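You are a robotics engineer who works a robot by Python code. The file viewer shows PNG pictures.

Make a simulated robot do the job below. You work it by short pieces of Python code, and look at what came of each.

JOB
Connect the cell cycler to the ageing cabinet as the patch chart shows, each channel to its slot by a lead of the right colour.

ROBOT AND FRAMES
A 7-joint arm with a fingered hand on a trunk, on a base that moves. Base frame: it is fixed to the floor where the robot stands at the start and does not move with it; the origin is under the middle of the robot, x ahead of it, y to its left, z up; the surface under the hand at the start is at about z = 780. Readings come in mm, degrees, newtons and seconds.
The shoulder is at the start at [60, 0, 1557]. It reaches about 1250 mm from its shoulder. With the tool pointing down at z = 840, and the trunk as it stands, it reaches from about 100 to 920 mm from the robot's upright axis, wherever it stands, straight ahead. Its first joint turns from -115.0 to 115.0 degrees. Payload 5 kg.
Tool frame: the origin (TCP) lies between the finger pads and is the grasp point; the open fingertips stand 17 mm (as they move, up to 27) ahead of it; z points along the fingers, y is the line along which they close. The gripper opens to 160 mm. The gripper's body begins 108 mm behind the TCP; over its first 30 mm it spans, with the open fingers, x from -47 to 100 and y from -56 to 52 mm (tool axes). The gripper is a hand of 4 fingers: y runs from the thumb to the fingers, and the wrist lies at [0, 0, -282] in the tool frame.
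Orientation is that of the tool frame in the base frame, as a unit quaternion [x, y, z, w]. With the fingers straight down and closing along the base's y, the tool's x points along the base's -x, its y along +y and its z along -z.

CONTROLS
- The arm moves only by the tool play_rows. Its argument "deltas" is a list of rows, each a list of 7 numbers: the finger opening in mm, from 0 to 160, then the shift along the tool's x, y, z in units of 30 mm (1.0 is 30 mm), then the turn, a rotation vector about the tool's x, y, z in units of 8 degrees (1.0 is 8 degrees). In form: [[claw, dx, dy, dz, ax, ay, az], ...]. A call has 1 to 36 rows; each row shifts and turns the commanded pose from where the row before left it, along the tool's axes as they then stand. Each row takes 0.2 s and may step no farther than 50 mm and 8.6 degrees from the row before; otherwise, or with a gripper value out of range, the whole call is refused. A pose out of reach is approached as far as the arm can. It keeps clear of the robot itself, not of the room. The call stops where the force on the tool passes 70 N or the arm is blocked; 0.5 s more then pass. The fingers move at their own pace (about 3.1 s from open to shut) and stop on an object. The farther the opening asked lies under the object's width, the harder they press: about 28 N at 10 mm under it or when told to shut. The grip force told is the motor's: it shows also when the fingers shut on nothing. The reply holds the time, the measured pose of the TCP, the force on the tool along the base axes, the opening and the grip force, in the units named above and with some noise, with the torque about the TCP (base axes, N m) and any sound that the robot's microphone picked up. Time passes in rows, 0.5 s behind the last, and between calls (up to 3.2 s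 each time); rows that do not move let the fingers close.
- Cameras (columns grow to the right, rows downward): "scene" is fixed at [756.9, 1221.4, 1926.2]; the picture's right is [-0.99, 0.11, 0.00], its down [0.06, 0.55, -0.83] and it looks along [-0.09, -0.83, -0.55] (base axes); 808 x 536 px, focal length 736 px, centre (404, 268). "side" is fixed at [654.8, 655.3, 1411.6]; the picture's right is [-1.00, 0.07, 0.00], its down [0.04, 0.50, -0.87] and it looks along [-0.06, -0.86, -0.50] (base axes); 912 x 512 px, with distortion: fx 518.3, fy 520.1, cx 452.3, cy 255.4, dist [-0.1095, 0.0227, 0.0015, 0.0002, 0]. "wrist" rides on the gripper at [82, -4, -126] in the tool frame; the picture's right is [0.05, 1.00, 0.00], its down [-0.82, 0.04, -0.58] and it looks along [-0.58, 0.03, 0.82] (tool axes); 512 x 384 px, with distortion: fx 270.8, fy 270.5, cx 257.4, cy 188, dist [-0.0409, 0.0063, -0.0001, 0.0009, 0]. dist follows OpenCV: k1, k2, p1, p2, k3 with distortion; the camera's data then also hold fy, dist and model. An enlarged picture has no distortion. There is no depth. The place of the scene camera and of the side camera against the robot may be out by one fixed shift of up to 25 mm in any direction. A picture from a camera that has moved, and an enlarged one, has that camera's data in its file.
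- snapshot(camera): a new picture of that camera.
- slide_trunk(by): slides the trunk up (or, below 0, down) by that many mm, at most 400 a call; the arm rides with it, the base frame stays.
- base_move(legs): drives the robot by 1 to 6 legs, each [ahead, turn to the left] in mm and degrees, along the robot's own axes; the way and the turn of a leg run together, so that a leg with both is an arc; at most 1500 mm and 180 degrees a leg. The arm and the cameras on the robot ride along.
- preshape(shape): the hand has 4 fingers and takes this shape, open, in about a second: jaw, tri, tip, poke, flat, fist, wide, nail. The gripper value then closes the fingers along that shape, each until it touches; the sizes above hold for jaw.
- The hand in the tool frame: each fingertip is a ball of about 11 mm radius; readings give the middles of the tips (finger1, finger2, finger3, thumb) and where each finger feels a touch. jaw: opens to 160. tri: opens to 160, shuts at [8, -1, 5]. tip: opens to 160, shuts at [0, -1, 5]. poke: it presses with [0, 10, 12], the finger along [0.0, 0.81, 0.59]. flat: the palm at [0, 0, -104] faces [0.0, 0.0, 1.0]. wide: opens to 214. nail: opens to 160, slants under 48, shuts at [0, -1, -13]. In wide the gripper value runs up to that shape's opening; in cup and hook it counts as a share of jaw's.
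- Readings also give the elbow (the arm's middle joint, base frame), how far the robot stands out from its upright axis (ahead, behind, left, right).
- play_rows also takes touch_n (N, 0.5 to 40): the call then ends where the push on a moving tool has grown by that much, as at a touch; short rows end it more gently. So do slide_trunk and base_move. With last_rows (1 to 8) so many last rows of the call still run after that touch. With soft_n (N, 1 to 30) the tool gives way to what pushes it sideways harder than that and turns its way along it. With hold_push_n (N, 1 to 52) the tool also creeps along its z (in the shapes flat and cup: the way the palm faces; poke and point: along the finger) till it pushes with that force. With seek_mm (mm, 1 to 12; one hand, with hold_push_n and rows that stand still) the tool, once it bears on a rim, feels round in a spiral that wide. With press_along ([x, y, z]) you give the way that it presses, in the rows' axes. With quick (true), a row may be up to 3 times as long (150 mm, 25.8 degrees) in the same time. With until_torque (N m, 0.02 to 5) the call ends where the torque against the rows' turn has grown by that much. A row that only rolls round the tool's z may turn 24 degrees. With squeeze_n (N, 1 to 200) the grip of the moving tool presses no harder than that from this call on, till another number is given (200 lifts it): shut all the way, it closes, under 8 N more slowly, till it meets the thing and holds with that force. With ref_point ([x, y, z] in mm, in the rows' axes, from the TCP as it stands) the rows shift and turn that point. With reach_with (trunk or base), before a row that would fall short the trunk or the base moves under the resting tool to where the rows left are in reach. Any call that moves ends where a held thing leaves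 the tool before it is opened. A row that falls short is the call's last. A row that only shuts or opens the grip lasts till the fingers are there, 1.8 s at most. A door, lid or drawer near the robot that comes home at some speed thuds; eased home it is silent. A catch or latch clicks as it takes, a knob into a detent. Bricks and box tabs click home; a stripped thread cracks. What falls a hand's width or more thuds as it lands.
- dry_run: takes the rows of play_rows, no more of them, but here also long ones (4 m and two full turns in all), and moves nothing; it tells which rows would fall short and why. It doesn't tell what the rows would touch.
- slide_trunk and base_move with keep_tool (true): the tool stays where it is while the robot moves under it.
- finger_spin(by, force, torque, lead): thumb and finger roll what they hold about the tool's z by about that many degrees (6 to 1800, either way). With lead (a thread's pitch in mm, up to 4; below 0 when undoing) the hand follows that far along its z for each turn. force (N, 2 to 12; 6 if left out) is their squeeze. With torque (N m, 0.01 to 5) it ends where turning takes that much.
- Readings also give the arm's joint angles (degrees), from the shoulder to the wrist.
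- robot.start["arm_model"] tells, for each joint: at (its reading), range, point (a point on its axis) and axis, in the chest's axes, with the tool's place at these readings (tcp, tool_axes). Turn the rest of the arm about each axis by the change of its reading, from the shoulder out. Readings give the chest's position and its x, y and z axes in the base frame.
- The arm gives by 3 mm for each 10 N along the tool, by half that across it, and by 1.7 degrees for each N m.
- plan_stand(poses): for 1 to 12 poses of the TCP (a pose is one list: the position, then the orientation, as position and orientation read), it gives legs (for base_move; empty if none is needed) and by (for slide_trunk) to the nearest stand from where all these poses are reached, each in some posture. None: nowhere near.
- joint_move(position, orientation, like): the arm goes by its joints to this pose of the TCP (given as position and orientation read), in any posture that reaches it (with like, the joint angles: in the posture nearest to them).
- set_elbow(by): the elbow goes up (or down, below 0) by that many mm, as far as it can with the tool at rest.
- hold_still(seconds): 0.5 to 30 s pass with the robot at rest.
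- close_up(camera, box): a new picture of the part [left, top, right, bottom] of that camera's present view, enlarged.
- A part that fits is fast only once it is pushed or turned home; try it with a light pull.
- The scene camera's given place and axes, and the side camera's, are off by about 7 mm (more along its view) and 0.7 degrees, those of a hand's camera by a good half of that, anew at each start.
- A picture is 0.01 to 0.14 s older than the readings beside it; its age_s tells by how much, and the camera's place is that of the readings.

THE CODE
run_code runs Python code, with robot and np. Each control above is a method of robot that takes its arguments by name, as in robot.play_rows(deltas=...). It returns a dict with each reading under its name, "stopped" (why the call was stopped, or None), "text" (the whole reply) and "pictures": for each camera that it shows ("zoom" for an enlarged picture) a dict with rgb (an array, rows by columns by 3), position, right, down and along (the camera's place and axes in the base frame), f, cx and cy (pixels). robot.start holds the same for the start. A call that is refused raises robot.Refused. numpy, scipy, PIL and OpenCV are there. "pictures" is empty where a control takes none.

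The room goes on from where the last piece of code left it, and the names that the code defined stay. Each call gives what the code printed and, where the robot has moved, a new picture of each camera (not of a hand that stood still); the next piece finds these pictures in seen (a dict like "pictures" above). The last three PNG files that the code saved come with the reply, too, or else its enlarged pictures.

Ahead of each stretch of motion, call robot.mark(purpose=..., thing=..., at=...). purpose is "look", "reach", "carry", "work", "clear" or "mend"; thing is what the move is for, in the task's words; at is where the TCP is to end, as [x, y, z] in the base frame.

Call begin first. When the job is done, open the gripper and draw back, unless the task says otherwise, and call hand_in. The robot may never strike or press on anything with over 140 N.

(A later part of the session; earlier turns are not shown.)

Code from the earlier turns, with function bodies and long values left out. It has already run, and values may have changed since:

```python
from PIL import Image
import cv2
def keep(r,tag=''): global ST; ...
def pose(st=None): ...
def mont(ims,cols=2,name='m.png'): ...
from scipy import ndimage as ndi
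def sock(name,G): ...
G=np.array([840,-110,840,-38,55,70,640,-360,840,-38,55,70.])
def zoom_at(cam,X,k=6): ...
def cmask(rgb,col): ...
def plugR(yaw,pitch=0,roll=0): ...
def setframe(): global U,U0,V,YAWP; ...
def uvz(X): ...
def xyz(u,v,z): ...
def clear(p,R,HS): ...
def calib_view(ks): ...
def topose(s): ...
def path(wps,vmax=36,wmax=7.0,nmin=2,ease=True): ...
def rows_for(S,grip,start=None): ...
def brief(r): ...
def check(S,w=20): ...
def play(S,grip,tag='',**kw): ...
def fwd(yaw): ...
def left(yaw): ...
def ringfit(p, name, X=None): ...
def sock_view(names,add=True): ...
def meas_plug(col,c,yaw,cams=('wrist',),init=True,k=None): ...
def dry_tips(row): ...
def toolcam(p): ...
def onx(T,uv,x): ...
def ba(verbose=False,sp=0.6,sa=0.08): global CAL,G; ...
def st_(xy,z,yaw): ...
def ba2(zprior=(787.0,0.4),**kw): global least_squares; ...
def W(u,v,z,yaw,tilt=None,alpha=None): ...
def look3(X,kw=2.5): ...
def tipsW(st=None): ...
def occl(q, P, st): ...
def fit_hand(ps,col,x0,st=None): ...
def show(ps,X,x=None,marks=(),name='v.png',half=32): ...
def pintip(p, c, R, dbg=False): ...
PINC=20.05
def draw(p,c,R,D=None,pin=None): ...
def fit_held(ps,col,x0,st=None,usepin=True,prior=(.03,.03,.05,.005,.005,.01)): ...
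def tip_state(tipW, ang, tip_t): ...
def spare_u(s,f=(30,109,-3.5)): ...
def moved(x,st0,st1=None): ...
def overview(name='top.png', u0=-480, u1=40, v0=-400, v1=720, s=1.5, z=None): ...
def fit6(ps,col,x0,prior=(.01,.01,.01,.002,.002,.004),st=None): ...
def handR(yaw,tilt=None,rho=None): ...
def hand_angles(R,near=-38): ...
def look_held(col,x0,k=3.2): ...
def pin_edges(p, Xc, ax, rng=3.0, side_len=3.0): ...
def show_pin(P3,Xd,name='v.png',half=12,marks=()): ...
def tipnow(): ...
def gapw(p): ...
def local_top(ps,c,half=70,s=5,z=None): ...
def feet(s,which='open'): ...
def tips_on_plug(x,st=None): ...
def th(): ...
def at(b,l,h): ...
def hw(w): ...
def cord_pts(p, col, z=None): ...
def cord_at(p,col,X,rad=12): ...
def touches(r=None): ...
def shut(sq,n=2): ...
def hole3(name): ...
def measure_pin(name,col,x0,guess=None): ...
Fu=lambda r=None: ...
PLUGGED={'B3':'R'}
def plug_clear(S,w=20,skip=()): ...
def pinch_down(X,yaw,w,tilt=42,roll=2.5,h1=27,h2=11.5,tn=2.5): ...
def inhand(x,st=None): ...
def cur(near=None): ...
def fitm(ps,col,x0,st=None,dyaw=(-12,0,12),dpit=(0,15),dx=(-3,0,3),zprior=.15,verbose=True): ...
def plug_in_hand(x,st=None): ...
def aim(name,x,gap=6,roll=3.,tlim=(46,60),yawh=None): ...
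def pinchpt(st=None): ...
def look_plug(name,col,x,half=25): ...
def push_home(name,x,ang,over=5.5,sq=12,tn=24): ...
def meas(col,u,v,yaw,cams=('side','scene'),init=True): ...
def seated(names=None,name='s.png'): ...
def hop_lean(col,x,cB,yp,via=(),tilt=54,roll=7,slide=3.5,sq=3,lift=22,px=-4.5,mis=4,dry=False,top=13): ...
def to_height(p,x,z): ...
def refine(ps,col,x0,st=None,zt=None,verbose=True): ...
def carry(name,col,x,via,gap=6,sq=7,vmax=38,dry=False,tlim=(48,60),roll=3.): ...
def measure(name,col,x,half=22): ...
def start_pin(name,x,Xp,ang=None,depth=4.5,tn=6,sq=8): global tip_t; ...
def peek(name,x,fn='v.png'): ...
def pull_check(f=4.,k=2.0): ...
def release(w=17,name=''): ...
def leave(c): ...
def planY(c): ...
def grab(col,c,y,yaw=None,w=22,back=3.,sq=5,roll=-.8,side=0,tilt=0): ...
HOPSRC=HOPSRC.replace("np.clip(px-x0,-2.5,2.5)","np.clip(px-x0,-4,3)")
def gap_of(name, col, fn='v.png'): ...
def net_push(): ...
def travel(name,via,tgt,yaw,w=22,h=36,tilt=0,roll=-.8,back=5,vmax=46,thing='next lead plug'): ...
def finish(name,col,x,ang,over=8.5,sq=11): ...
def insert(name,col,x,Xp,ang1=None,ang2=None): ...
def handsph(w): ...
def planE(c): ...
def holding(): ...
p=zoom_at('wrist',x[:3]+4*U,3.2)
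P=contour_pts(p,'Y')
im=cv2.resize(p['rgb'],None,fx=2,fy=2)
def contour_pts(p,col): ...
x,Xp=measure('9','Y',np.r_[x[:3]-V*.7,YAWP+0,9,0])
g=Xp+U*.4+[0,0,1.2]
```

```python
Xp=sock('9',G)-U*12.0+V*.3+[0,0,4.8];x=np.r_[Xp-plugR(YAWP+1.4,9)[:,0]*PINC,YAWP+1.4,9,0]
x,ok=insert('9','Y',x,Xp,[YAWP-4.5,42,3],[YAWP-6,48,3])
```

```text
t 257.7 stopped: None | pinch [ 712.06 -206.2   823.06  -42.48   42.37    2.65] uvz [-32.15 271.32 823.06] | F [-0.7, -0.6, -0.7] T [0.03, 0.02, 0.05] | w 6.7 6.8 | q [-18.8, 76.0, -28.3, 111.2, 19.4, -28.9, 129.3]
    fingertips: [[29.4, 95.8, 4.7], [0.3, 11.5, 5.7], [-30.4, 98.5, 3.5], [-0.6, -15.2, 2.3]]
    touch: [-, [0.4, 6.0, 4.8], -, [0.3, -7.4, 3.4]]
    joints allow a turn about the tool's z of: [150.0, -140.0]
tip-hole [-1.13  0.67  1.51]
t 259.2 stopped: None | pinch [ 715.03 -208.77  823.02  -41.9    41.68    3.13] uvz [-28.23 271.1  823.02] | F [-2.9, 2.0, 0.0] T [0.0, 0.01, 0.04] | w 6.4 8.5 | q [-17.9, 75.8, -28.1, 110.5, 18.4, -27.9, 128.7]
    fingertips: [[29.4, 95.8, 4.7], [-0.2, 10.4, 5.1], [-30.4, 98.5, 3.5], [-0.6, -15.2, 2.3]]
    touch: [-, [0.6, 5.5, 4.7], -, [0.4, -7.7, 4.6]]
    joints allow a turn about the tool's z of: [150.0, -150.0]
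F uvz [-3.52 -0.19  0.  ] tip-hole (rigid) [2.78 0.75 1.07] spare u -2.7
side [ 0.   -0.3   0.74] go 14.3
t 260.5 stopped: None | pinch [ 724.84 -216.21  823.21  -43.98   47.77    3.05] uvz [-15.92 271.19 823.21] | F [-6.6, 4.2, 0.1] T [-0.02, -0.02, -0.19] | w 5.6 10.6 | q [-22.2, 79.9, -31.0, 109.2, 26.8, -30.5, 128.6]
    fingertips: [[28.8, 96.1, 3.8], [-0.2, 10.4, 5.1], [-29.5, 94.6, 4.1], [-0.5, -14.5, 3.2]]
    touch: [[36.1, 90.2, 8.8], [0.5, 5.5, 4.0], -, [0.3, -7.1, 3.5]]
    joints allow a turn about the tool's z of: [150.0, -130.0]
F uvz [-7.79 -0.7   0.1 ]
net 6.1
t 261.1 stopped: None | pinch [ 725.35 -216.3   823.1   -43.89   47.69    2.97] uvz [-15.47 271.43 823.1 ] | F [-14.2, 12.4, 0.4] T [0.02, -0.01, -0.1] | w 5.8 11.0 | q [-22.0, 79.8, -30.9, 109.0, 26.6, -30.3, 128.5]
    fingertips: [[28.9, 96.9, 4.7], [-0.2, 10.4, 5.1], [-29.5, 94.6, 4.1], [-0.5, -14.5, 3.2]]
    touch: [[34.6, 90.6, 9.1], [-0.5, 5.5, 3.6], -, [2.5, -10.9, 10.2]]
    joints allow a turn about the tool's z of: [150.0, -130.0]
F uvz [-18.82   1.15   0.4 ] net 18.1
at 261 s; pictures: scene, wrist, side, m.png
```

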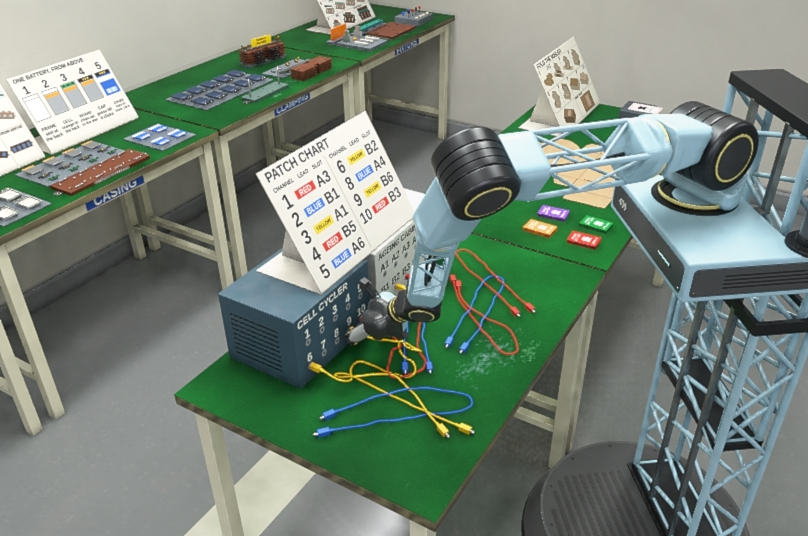

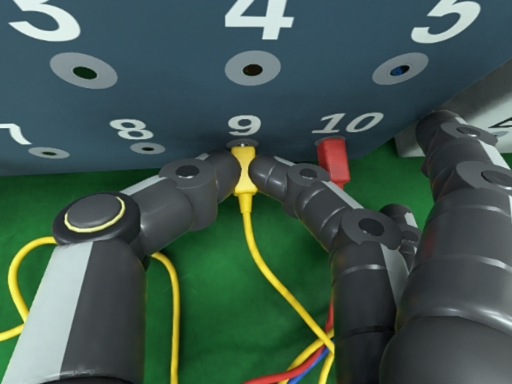

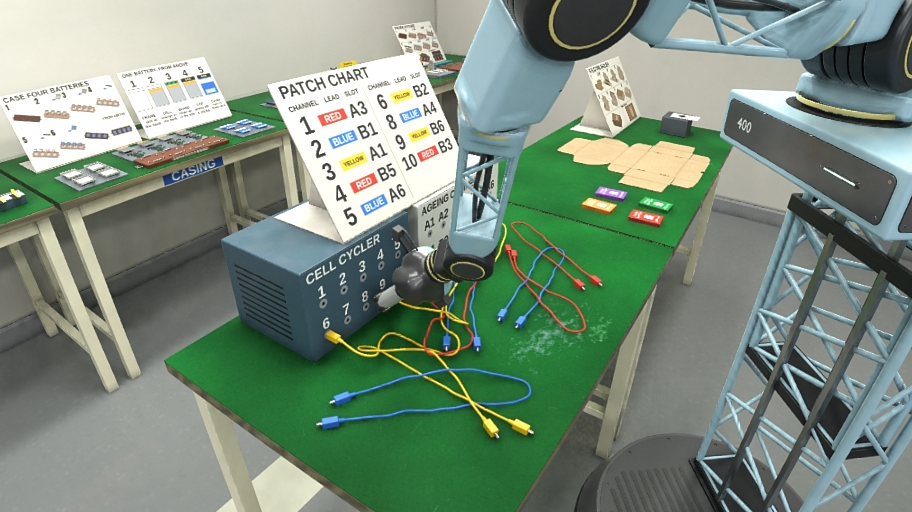

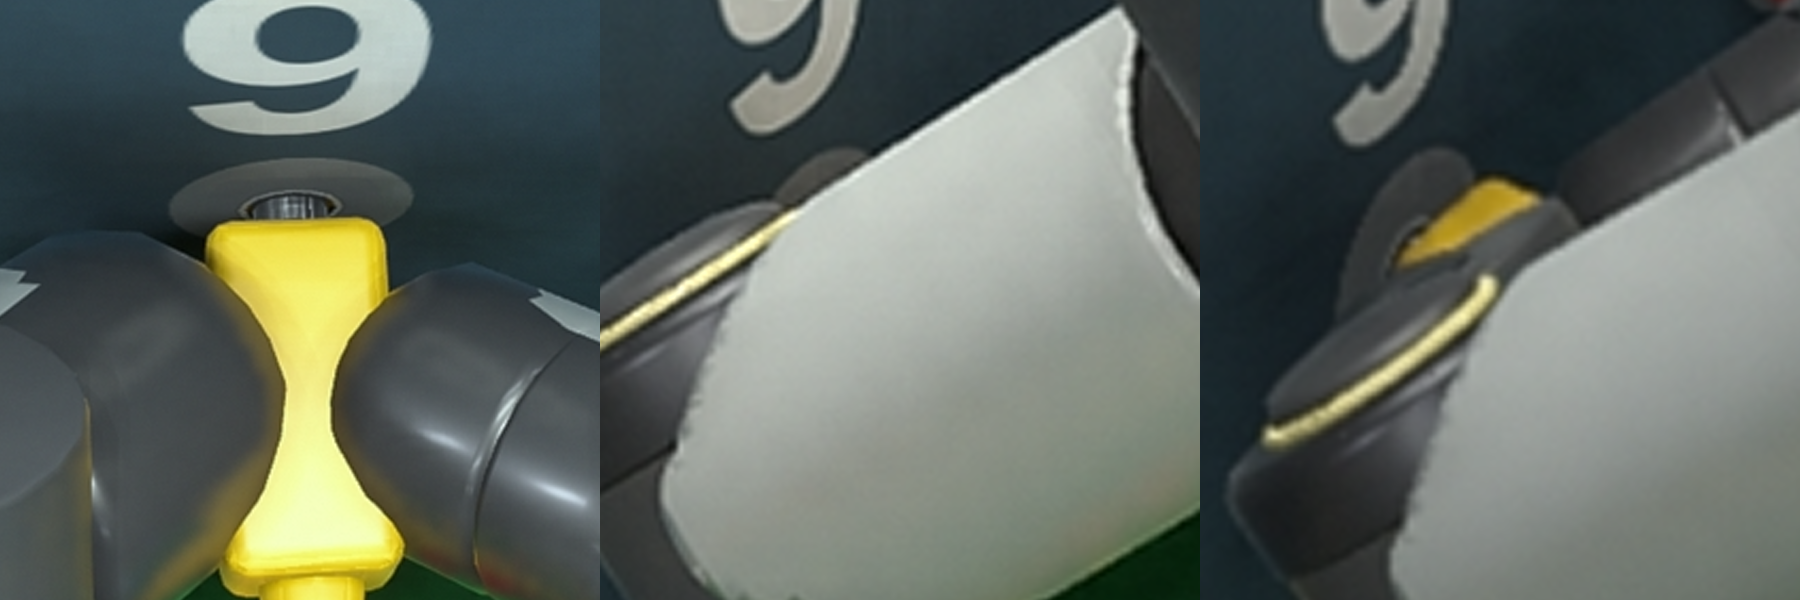

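```python
import inspect
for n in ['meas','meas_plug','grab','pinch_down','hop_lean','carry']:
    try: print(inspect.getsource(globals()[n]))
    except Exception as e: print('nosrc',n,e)
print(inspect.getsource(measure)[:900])
gap_of('9','Y')
print(ST['fingertips'],touches(),Fu(),uvz(pinchpt()),uvz(sock('9',G)))
```

```text
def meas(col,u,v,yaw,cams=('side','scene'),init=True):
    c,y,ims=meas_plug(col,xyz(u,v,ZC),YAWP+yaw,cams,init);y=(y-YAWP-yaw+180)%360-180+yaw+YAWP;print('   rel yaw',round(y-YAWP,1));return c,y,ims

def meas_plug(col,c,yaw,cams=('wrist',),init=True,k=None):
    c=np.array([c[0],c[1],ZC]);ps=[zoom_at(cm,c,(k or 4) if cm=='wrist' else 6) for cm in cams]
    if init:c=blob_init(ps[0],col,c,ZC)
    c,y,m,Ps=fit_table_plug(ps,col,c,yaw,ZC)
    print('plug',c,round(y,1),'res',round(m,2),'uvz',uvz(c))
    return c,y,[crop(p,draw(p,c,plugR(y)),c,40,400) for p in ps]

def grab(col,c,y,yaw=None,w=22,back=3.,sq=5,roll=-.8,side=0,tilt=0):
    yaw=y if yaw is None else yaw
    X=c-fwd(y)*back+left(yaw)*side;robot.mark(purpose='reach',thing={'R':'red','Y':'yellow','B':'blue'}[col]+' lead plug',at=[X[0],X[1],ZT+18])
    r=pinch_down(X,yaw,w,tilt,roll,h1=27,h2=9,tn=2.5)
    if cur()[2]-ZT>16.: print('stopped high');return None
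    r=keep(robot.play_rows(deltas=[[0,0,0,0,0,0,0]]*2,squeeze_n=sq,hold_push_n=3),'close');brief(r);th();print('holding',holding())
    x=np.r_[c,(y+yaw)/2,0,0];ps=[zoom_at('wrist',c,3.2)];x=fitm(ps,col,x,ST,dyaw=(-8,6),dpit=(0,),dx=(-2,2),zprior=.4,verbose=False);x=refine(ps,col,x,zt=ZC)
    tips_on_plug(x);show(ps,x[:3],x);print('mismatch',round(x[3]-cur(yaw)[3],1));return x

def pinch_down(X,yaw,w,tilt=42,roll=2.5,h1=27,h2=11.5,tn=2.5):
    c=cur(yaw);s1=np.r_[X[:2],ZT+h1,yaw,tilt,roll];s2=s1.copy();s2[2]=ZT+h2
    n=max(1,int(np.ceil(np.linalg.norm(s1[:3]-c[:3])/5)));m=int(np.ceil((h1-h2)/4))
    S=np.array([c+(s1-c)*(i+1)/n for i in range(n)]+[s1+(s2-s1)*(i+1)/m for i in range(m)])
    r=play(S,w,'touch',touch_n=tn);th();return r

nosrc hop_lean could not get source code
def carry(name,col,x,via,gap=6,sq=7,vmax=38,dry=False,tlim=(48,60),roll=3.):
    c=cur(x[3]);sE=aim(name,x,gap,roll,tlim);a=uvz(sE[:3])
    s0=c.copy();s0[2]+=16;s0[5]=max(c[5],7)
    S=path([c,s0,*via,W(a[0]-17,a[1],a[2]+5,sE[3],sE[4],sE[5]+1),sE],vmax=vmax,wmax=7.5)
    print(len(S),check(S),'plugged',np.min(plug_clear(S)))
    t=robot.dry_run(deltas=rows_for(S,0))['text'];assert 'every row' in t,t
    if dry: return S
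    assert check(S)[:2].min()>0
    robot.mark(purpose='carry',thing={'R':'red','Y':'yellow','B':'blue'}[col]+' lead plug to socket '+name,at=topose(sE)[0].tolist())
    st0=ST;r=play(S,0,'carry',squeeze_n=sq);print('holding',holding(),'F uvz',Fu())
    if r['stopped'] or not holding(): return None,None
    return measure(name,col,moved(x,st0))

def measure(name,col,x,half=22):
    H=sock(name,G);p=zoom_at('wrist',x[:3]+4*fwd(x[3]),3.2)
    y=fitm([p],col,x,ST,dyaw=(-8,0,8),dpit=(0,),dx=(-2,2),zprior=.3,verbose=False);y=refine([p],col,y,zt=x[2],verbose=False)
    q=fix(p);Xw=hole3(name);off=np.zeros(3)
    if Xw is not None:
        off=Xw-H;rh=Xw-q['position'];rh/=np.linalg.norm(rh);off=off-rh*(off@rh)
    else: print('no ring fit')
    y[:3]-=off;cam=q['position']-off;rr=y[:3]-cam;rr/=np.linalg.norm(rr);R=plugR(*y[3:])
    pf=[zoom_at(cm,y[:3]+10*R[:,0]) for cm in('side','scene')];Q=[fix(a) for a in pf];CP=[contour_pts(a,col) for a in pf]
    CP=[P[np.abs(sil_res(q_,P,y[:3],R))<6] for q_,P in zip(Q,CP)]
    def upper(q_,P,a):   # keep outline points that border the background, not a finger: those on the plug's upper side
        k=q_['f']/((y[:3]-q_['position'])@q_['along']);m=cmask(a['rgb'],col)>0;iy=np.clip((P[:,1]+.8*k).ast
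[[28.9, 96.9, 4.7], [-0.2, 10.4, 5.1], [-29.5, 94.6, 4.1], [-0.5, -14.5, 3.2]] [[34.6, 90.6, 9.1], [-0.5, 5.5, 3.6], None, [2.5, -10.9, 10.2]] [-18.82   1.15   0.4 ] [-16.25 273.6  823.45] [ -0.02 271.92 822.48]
at 261 s; pictures: v.png
```

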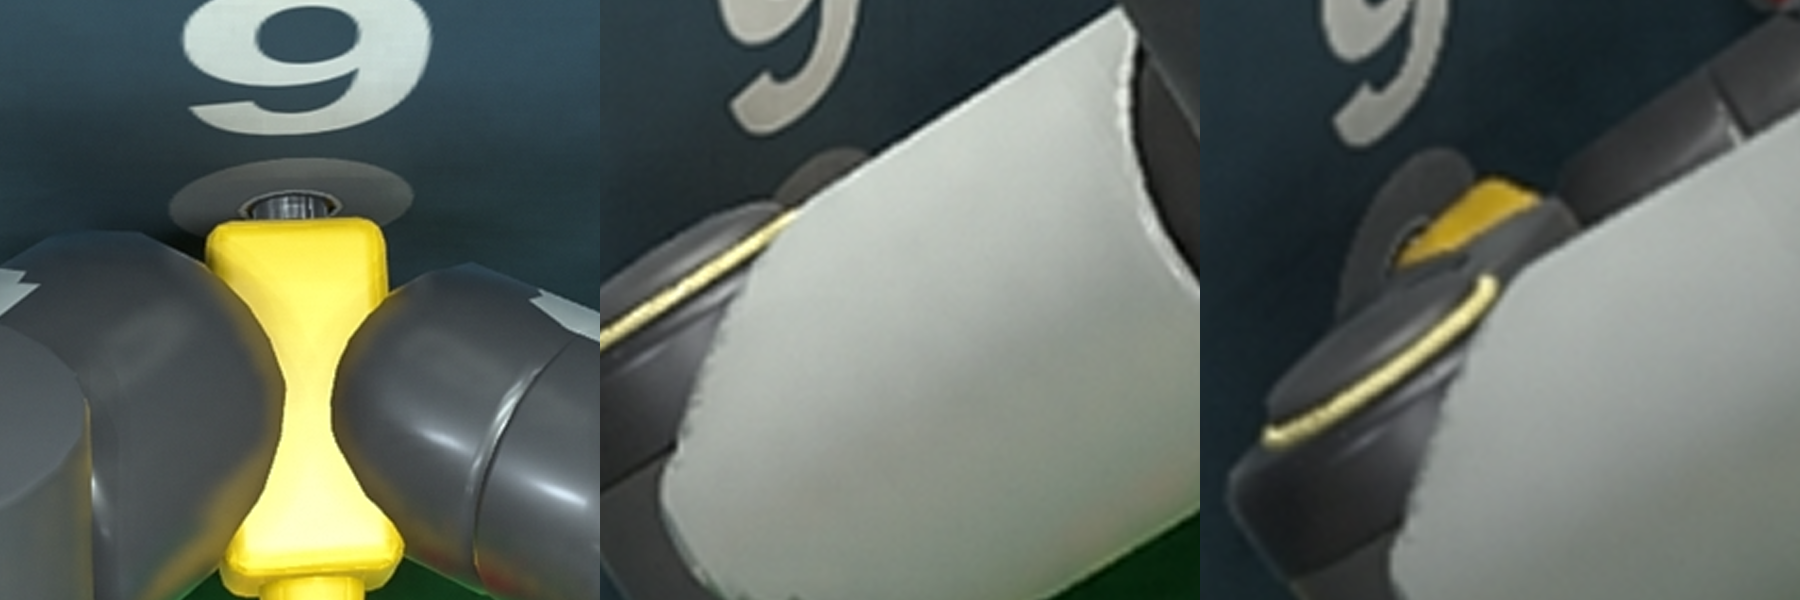

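```python
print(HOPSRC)
tp,tR=pose()
robot.mark(purpose='mend',thing='yellow plug in socket 9',at=(tp-U*8).tolist())
d=tR.T@(-U*8.5)/30
r=keep(robot.play_rows(deltas=[[0,*(d*.6),0,0,0],[0,*(d*.4),0,0,0],[17,0,0,0,0,0,0]]),'open');brief(r);th();print(Fu(),uvz(pinchpt()))
gap_of('9','Y')
```

```text
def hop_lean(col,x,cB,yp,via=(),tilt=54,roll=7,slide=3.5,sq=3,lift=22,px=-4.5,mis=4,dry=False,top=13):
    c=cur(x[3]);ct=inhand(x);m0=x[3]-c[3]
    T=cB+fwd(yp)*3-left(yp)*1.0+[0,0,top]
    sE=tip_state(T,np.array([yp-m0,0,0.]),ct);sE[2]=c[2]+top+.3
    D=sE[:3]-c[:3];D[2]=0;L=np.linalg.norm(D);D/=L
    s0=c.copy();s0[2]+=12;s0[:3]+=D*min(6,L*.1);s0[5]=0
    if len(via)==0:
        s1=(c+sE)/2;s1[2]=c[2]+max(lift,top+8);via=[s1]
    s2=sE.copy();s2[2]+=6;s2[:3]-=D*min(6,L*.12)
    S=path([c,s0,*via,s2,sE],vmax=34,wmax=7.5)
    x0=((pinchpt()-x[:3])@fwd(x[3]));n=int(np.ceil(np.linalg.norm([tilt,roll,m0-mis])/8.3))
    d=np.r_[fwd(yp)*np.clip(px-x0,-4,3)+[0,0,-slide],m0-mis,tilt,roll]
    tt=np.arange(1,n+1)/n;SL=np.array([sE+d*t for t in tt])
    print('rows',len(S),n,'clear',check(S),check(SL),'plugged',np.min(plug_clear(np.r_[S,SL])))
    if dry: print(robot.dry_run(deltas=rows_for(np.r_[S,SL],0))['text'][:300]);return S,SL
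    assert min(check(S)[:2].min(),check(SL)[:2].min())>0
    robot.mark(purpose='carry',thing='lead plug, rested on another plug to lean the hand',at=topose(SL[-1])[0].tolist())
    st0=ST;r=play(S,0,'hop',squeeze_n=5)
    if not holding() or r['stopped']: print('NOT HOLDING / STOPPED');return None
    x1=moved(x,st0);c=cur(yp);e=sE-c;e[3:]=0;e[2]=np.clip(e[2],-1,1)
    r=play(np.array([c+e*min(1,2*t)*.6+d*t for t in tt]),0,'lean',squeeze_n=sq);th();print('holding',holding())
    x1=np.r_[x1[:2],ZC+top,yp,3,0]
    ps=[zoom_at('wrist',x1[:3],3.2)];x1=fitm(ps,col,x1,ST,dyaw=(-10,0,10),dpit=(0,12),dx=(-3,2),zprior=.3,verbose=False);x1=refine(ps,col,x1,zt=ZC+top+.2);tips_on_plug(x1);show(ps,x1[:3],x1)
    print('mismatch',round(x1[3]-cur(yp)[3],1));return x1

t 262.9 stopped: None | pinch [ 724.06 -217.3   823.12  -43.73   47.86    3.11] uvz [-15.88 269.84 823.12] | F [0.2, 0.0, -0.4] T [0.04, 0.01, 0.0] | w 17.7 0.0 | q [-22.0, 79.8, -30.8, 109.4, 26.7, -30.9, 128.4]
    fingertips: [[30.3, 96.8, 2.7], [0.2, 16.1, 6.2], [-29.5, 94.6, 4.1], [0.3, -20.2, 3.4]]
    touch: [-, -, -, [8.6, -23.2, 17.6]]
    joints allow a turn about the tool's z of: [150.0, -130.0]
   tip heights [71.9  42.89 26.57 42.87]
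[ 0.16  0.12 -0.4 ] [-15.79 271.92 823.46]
at 263 s; pictures: scene, wrist, side, v.png
```

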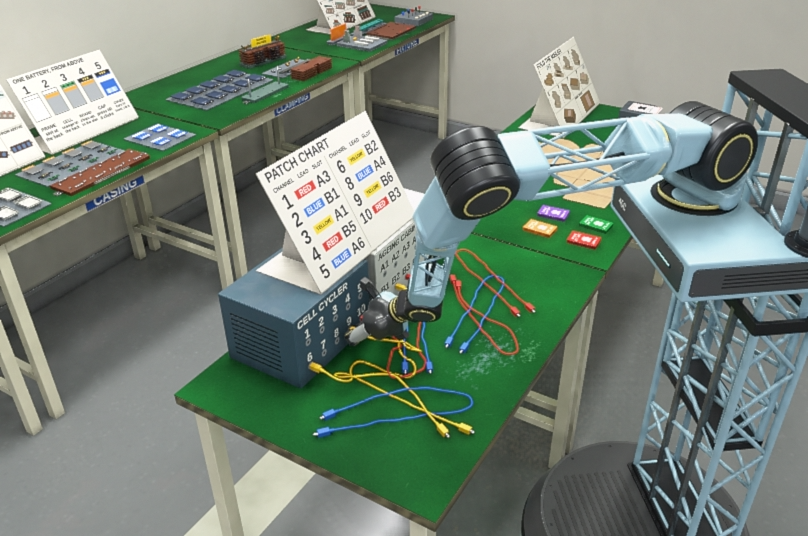

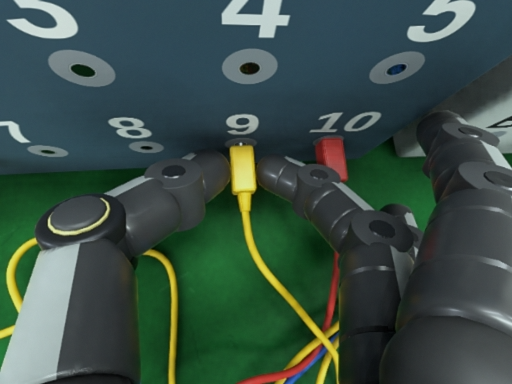

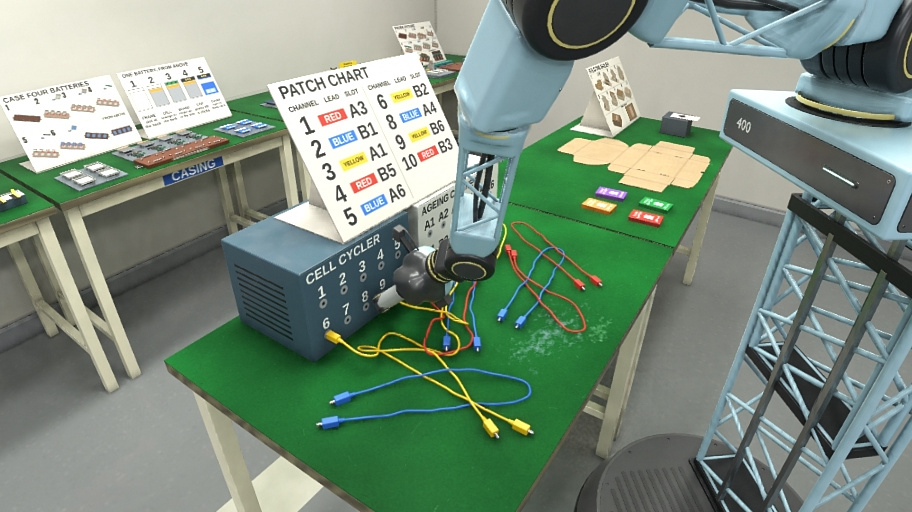

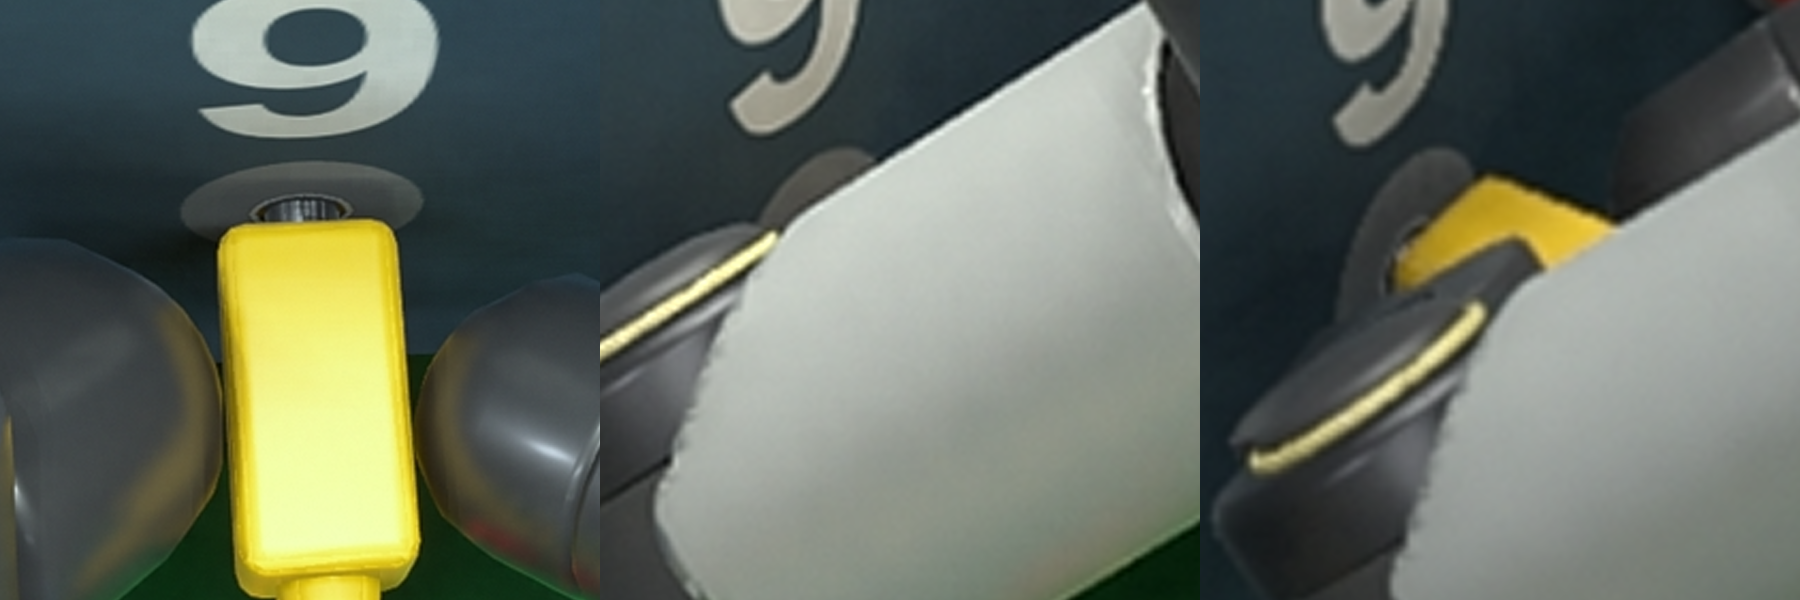

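```python
c=cur();s=c.copy();s[:3]+=-U*7.3+np.array([0,0,.3])
robot.mark(purpose='mend',thing='yellow plug in socket 9',at=topose(s)[0].tolist())
r=play(np.array([c+(s-c)*.65,s]),17,'back');print(uvz(pinchpt()))
r=shut(11,2);print(holding(),Fu(),uvz(pinchpt()))
gap_of('9','Y')
```

```text
t 263.8 stopped: None | pinch [ 718.66 -212.6   823.42  -43.73   47.86    3.11] uvz [-23.02 270.27 823.42] | F [-0.5, 0.0, -0.3] T [0.03, 0.0, 0.0] | w 16.5 0.0 | q [-23.1, 80.2, -31.1, 110.0, 26.6, -31.1, 129.6]
    fingertips: [[29.6, 116.5, -7.6], [0.2, 17.7, 5.5], [-29.6, 117.1, -8.3], [-0.2, -20.8, 4.1]]
    joints allow a turn about the tool's z of: [150.0, -130.0]
[-23.15 271.86 823.6 ]
t 265.3 stopped: None | pinch [ 719.06 -213.    823.12  -43.73   47.86    3.11] uvz [-22.46 270.2  823.12] | F [1.6, -0.5, -0.2] T [0.01, 0.01, 0.03] | w 10.1 10.7 | q [-23.0, 80.2, -31.1, 110.0, 26.5, -31.2, 129.6]
    mean force: [0.28, -0.13, 0.02]
    fingertips: [[30.5, 106.6, -0.6], [-0.2, 14.7, 5.3], [-30.5, 108.3, -1.4], [-0.2, -15.8, 3.8]]
    touch: [-, [0.5, 5.9, 5.7], -, [1.6, -7.7, 5.8]]
    joints allow a turn about the tool's z of: [150.0, -130.0]
   tip heights [74.79 43.12 30.25 42.47]
True [ 1.57  0.58 -0.2 ] [-23.02 270.82 823.37]
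at 265 s; pictures: scene, wrist, side, v.png
```

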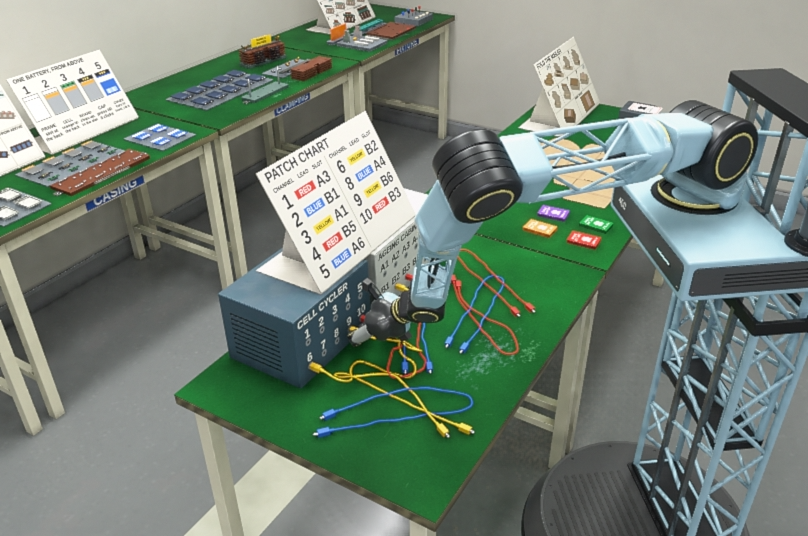

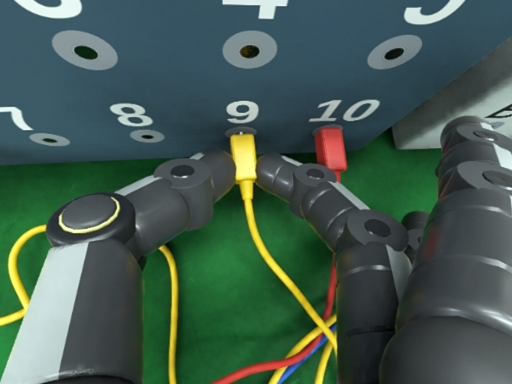

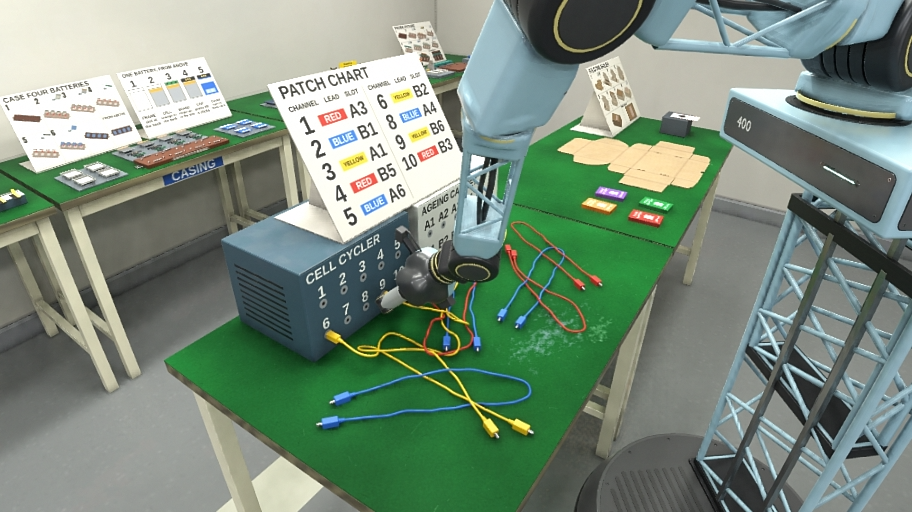

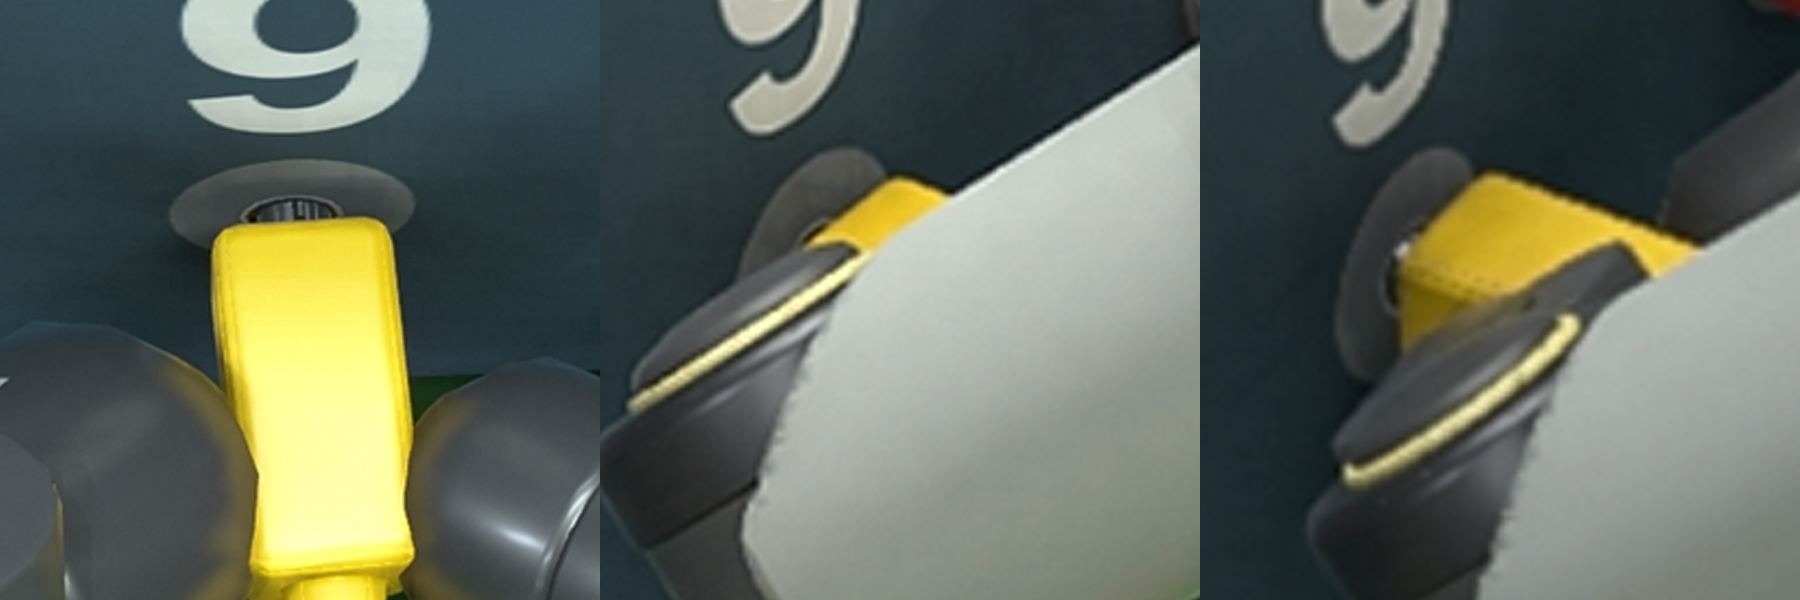

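```python
x=np.r_[xyz(-16,271.2,822.4),YAWP+2.3,0,0]
robot.mark(purpose='work',thing='plug into socket 9',at=(pose()[0]+U*3).tolist())
ok=finish('9','Y',x,cur()[3:],over=9.5,sq=12);print(ok,PLUGGED);th();print(uvz(pinchpt()))
```

```text
side [0.   1.07 0.  ] go 11.5
t 266.6 stopped: None | pinch [ 721.76 -214.59  823.91  -43.68   47.82    3.02] uvz [-19.35 270.59 823.91] | F [-10.6, 9.5, -0.3] T [0.05, 0.03, 0.0] | w 9.5 12.4 | q [-22.5, 80.2, -31.1, 109.4, 26.4, -31.0, 129.3]
    fingertips: [[30.4, 99.9, 2.6], [-0.2, 14.7, 5.3], [-29.8, 93.3, 4.3], [0.4, -16.4, 3.0]]
    touch: [-, [0.0, 6.7, 5.7], -, [-0.2, -6.4, 4.7]]
    joints allow a turn about the tool's z of: [150.0, -130.0]
    heard: snap
F uvz [-14.19   1.05  -0.3 ]
net 14.2
t 267.4 stopped: None | pinch [ 720.69 -213.81  823.64  -43.8    48.28    2.78] uvz [-20.68 270.55 823.64] | F [5.7, -3.4, -0.1] T [-0.01, 0.01, -0.03] | w 8.8 11.6 | q [-22.9, 80.3, -30.9, 109.9, 27.0, -31.8, 129.3]
    fingertips: [[30.4, 99.9, 2.6], [-0.2, 14.7, 5.3], [-29.8, 93.3, 4.3], [0.1, -17.0, 4.1]]
    touch: [-, [0.2, 6.0, 5.1], -, [0.1, -6.3, 4.2]]
    joints allow a turn about the tool's z of: [150.0, -130.0]
pull 11.7 F uvz [ 6.59  0.79 -0.1 ] hand moved [-1.3 -0.  -0.3] k 1.77
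True {'B3': 'R', '10': 'R', 'B2': 'Y', '6': 'Y', 'B6': 'Y', '9': 'Y'}
   tip heights [72.3  43.56 25.97 43.04]
[-20.96 271.75 823.88]
at 267 s; pictures: scene, wrist, side, m.png, v.png
```

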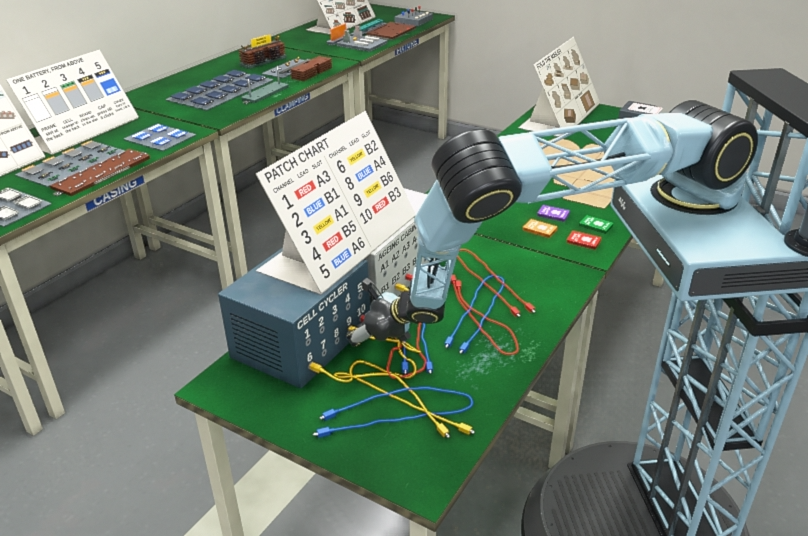

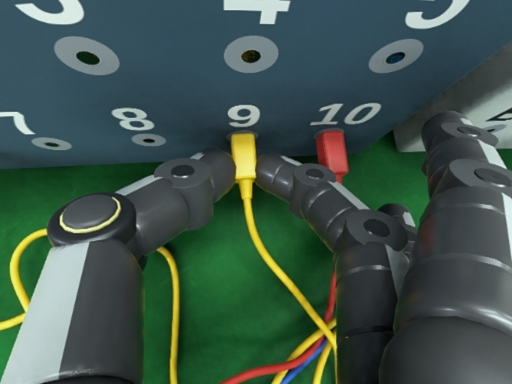

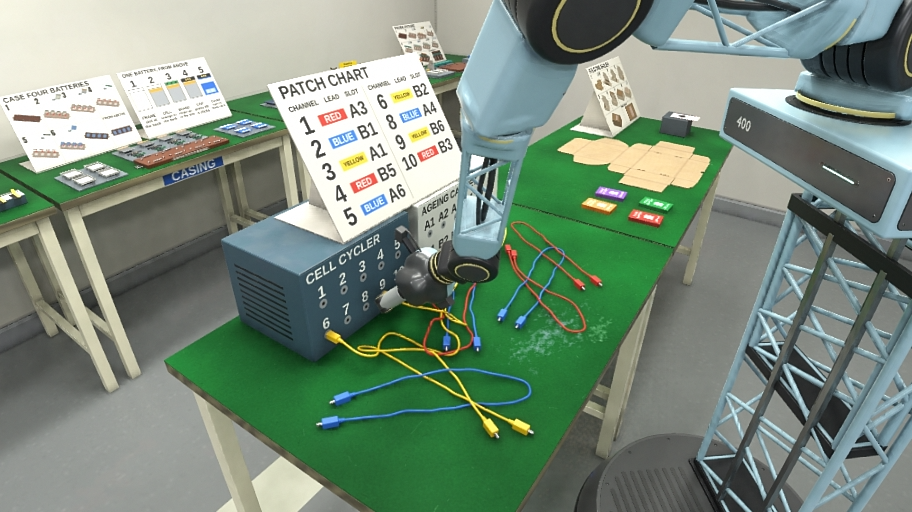

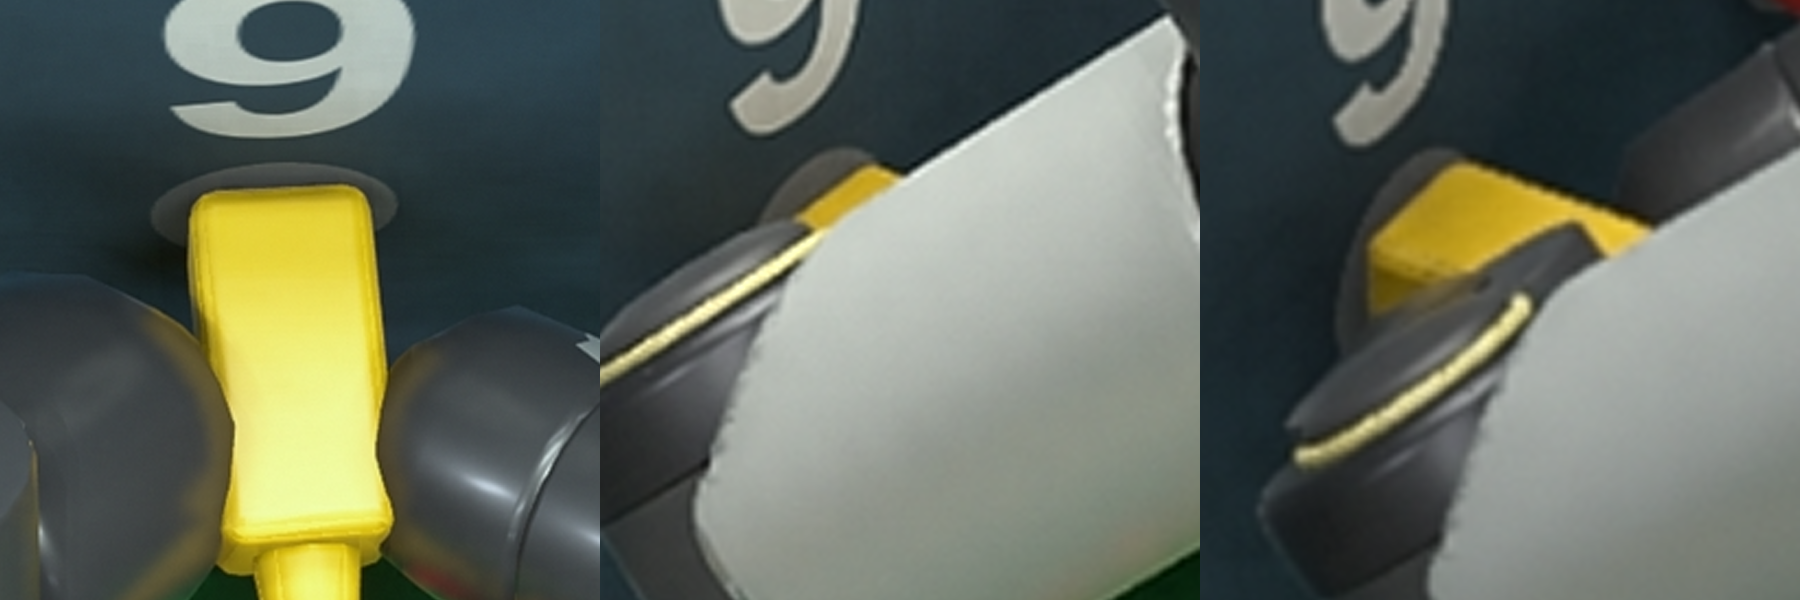

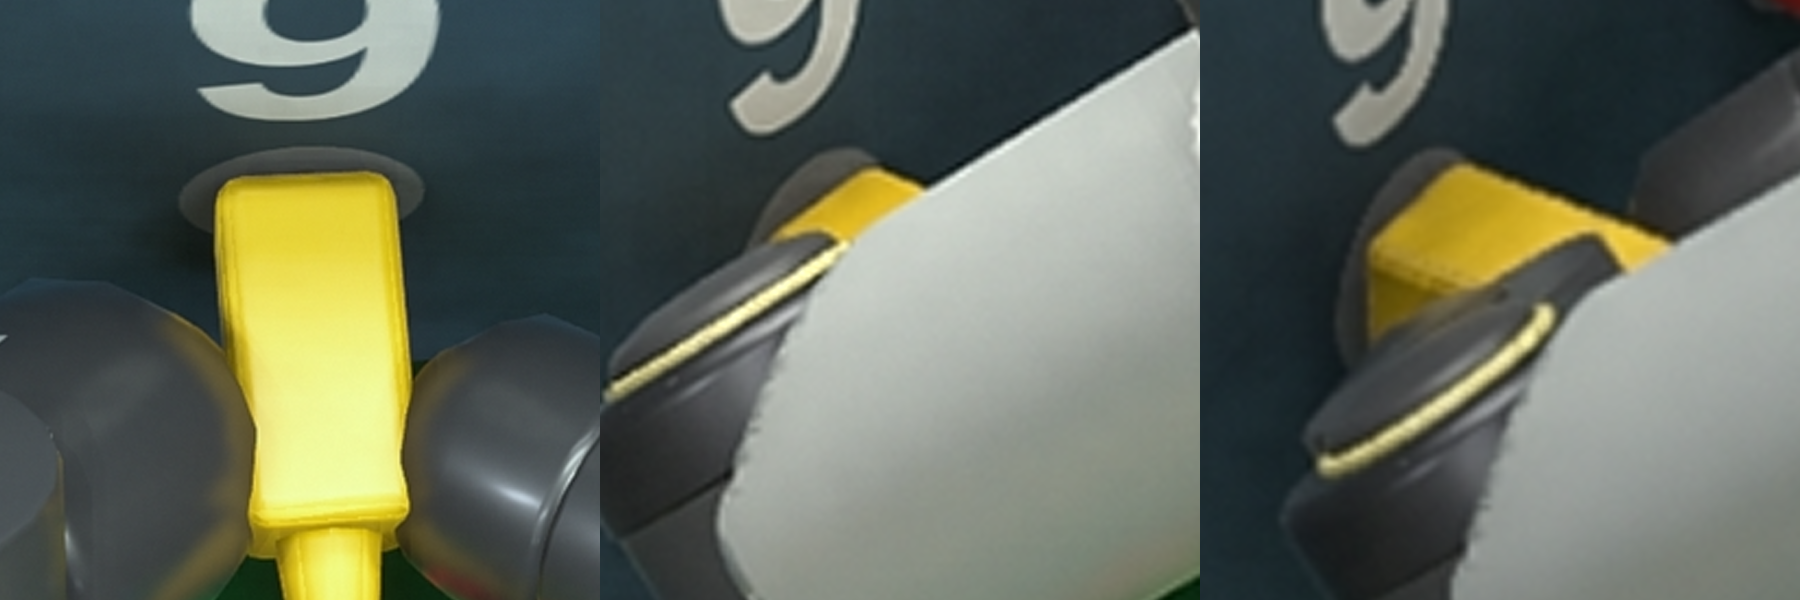

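```python
overview()
c1,y1,i1=meas('B',-166,288,120);c2,y2,i2=meas('B',-215,258,125)
mont(i1+i2,4,'m.png')
```

```text
plug [ 615.46 -108.83  787.08] 85.2 res 0.09 uvz [-168.11  289.47  787.08]
   rel yaw 122.8
plug [ 558.66 -102.8   787.08] 87.8 res 0.14 uvz [-216.78  259.58  787.08]
   rel yaw 125.4
at 267 s; pictures: top.png, m.png
```

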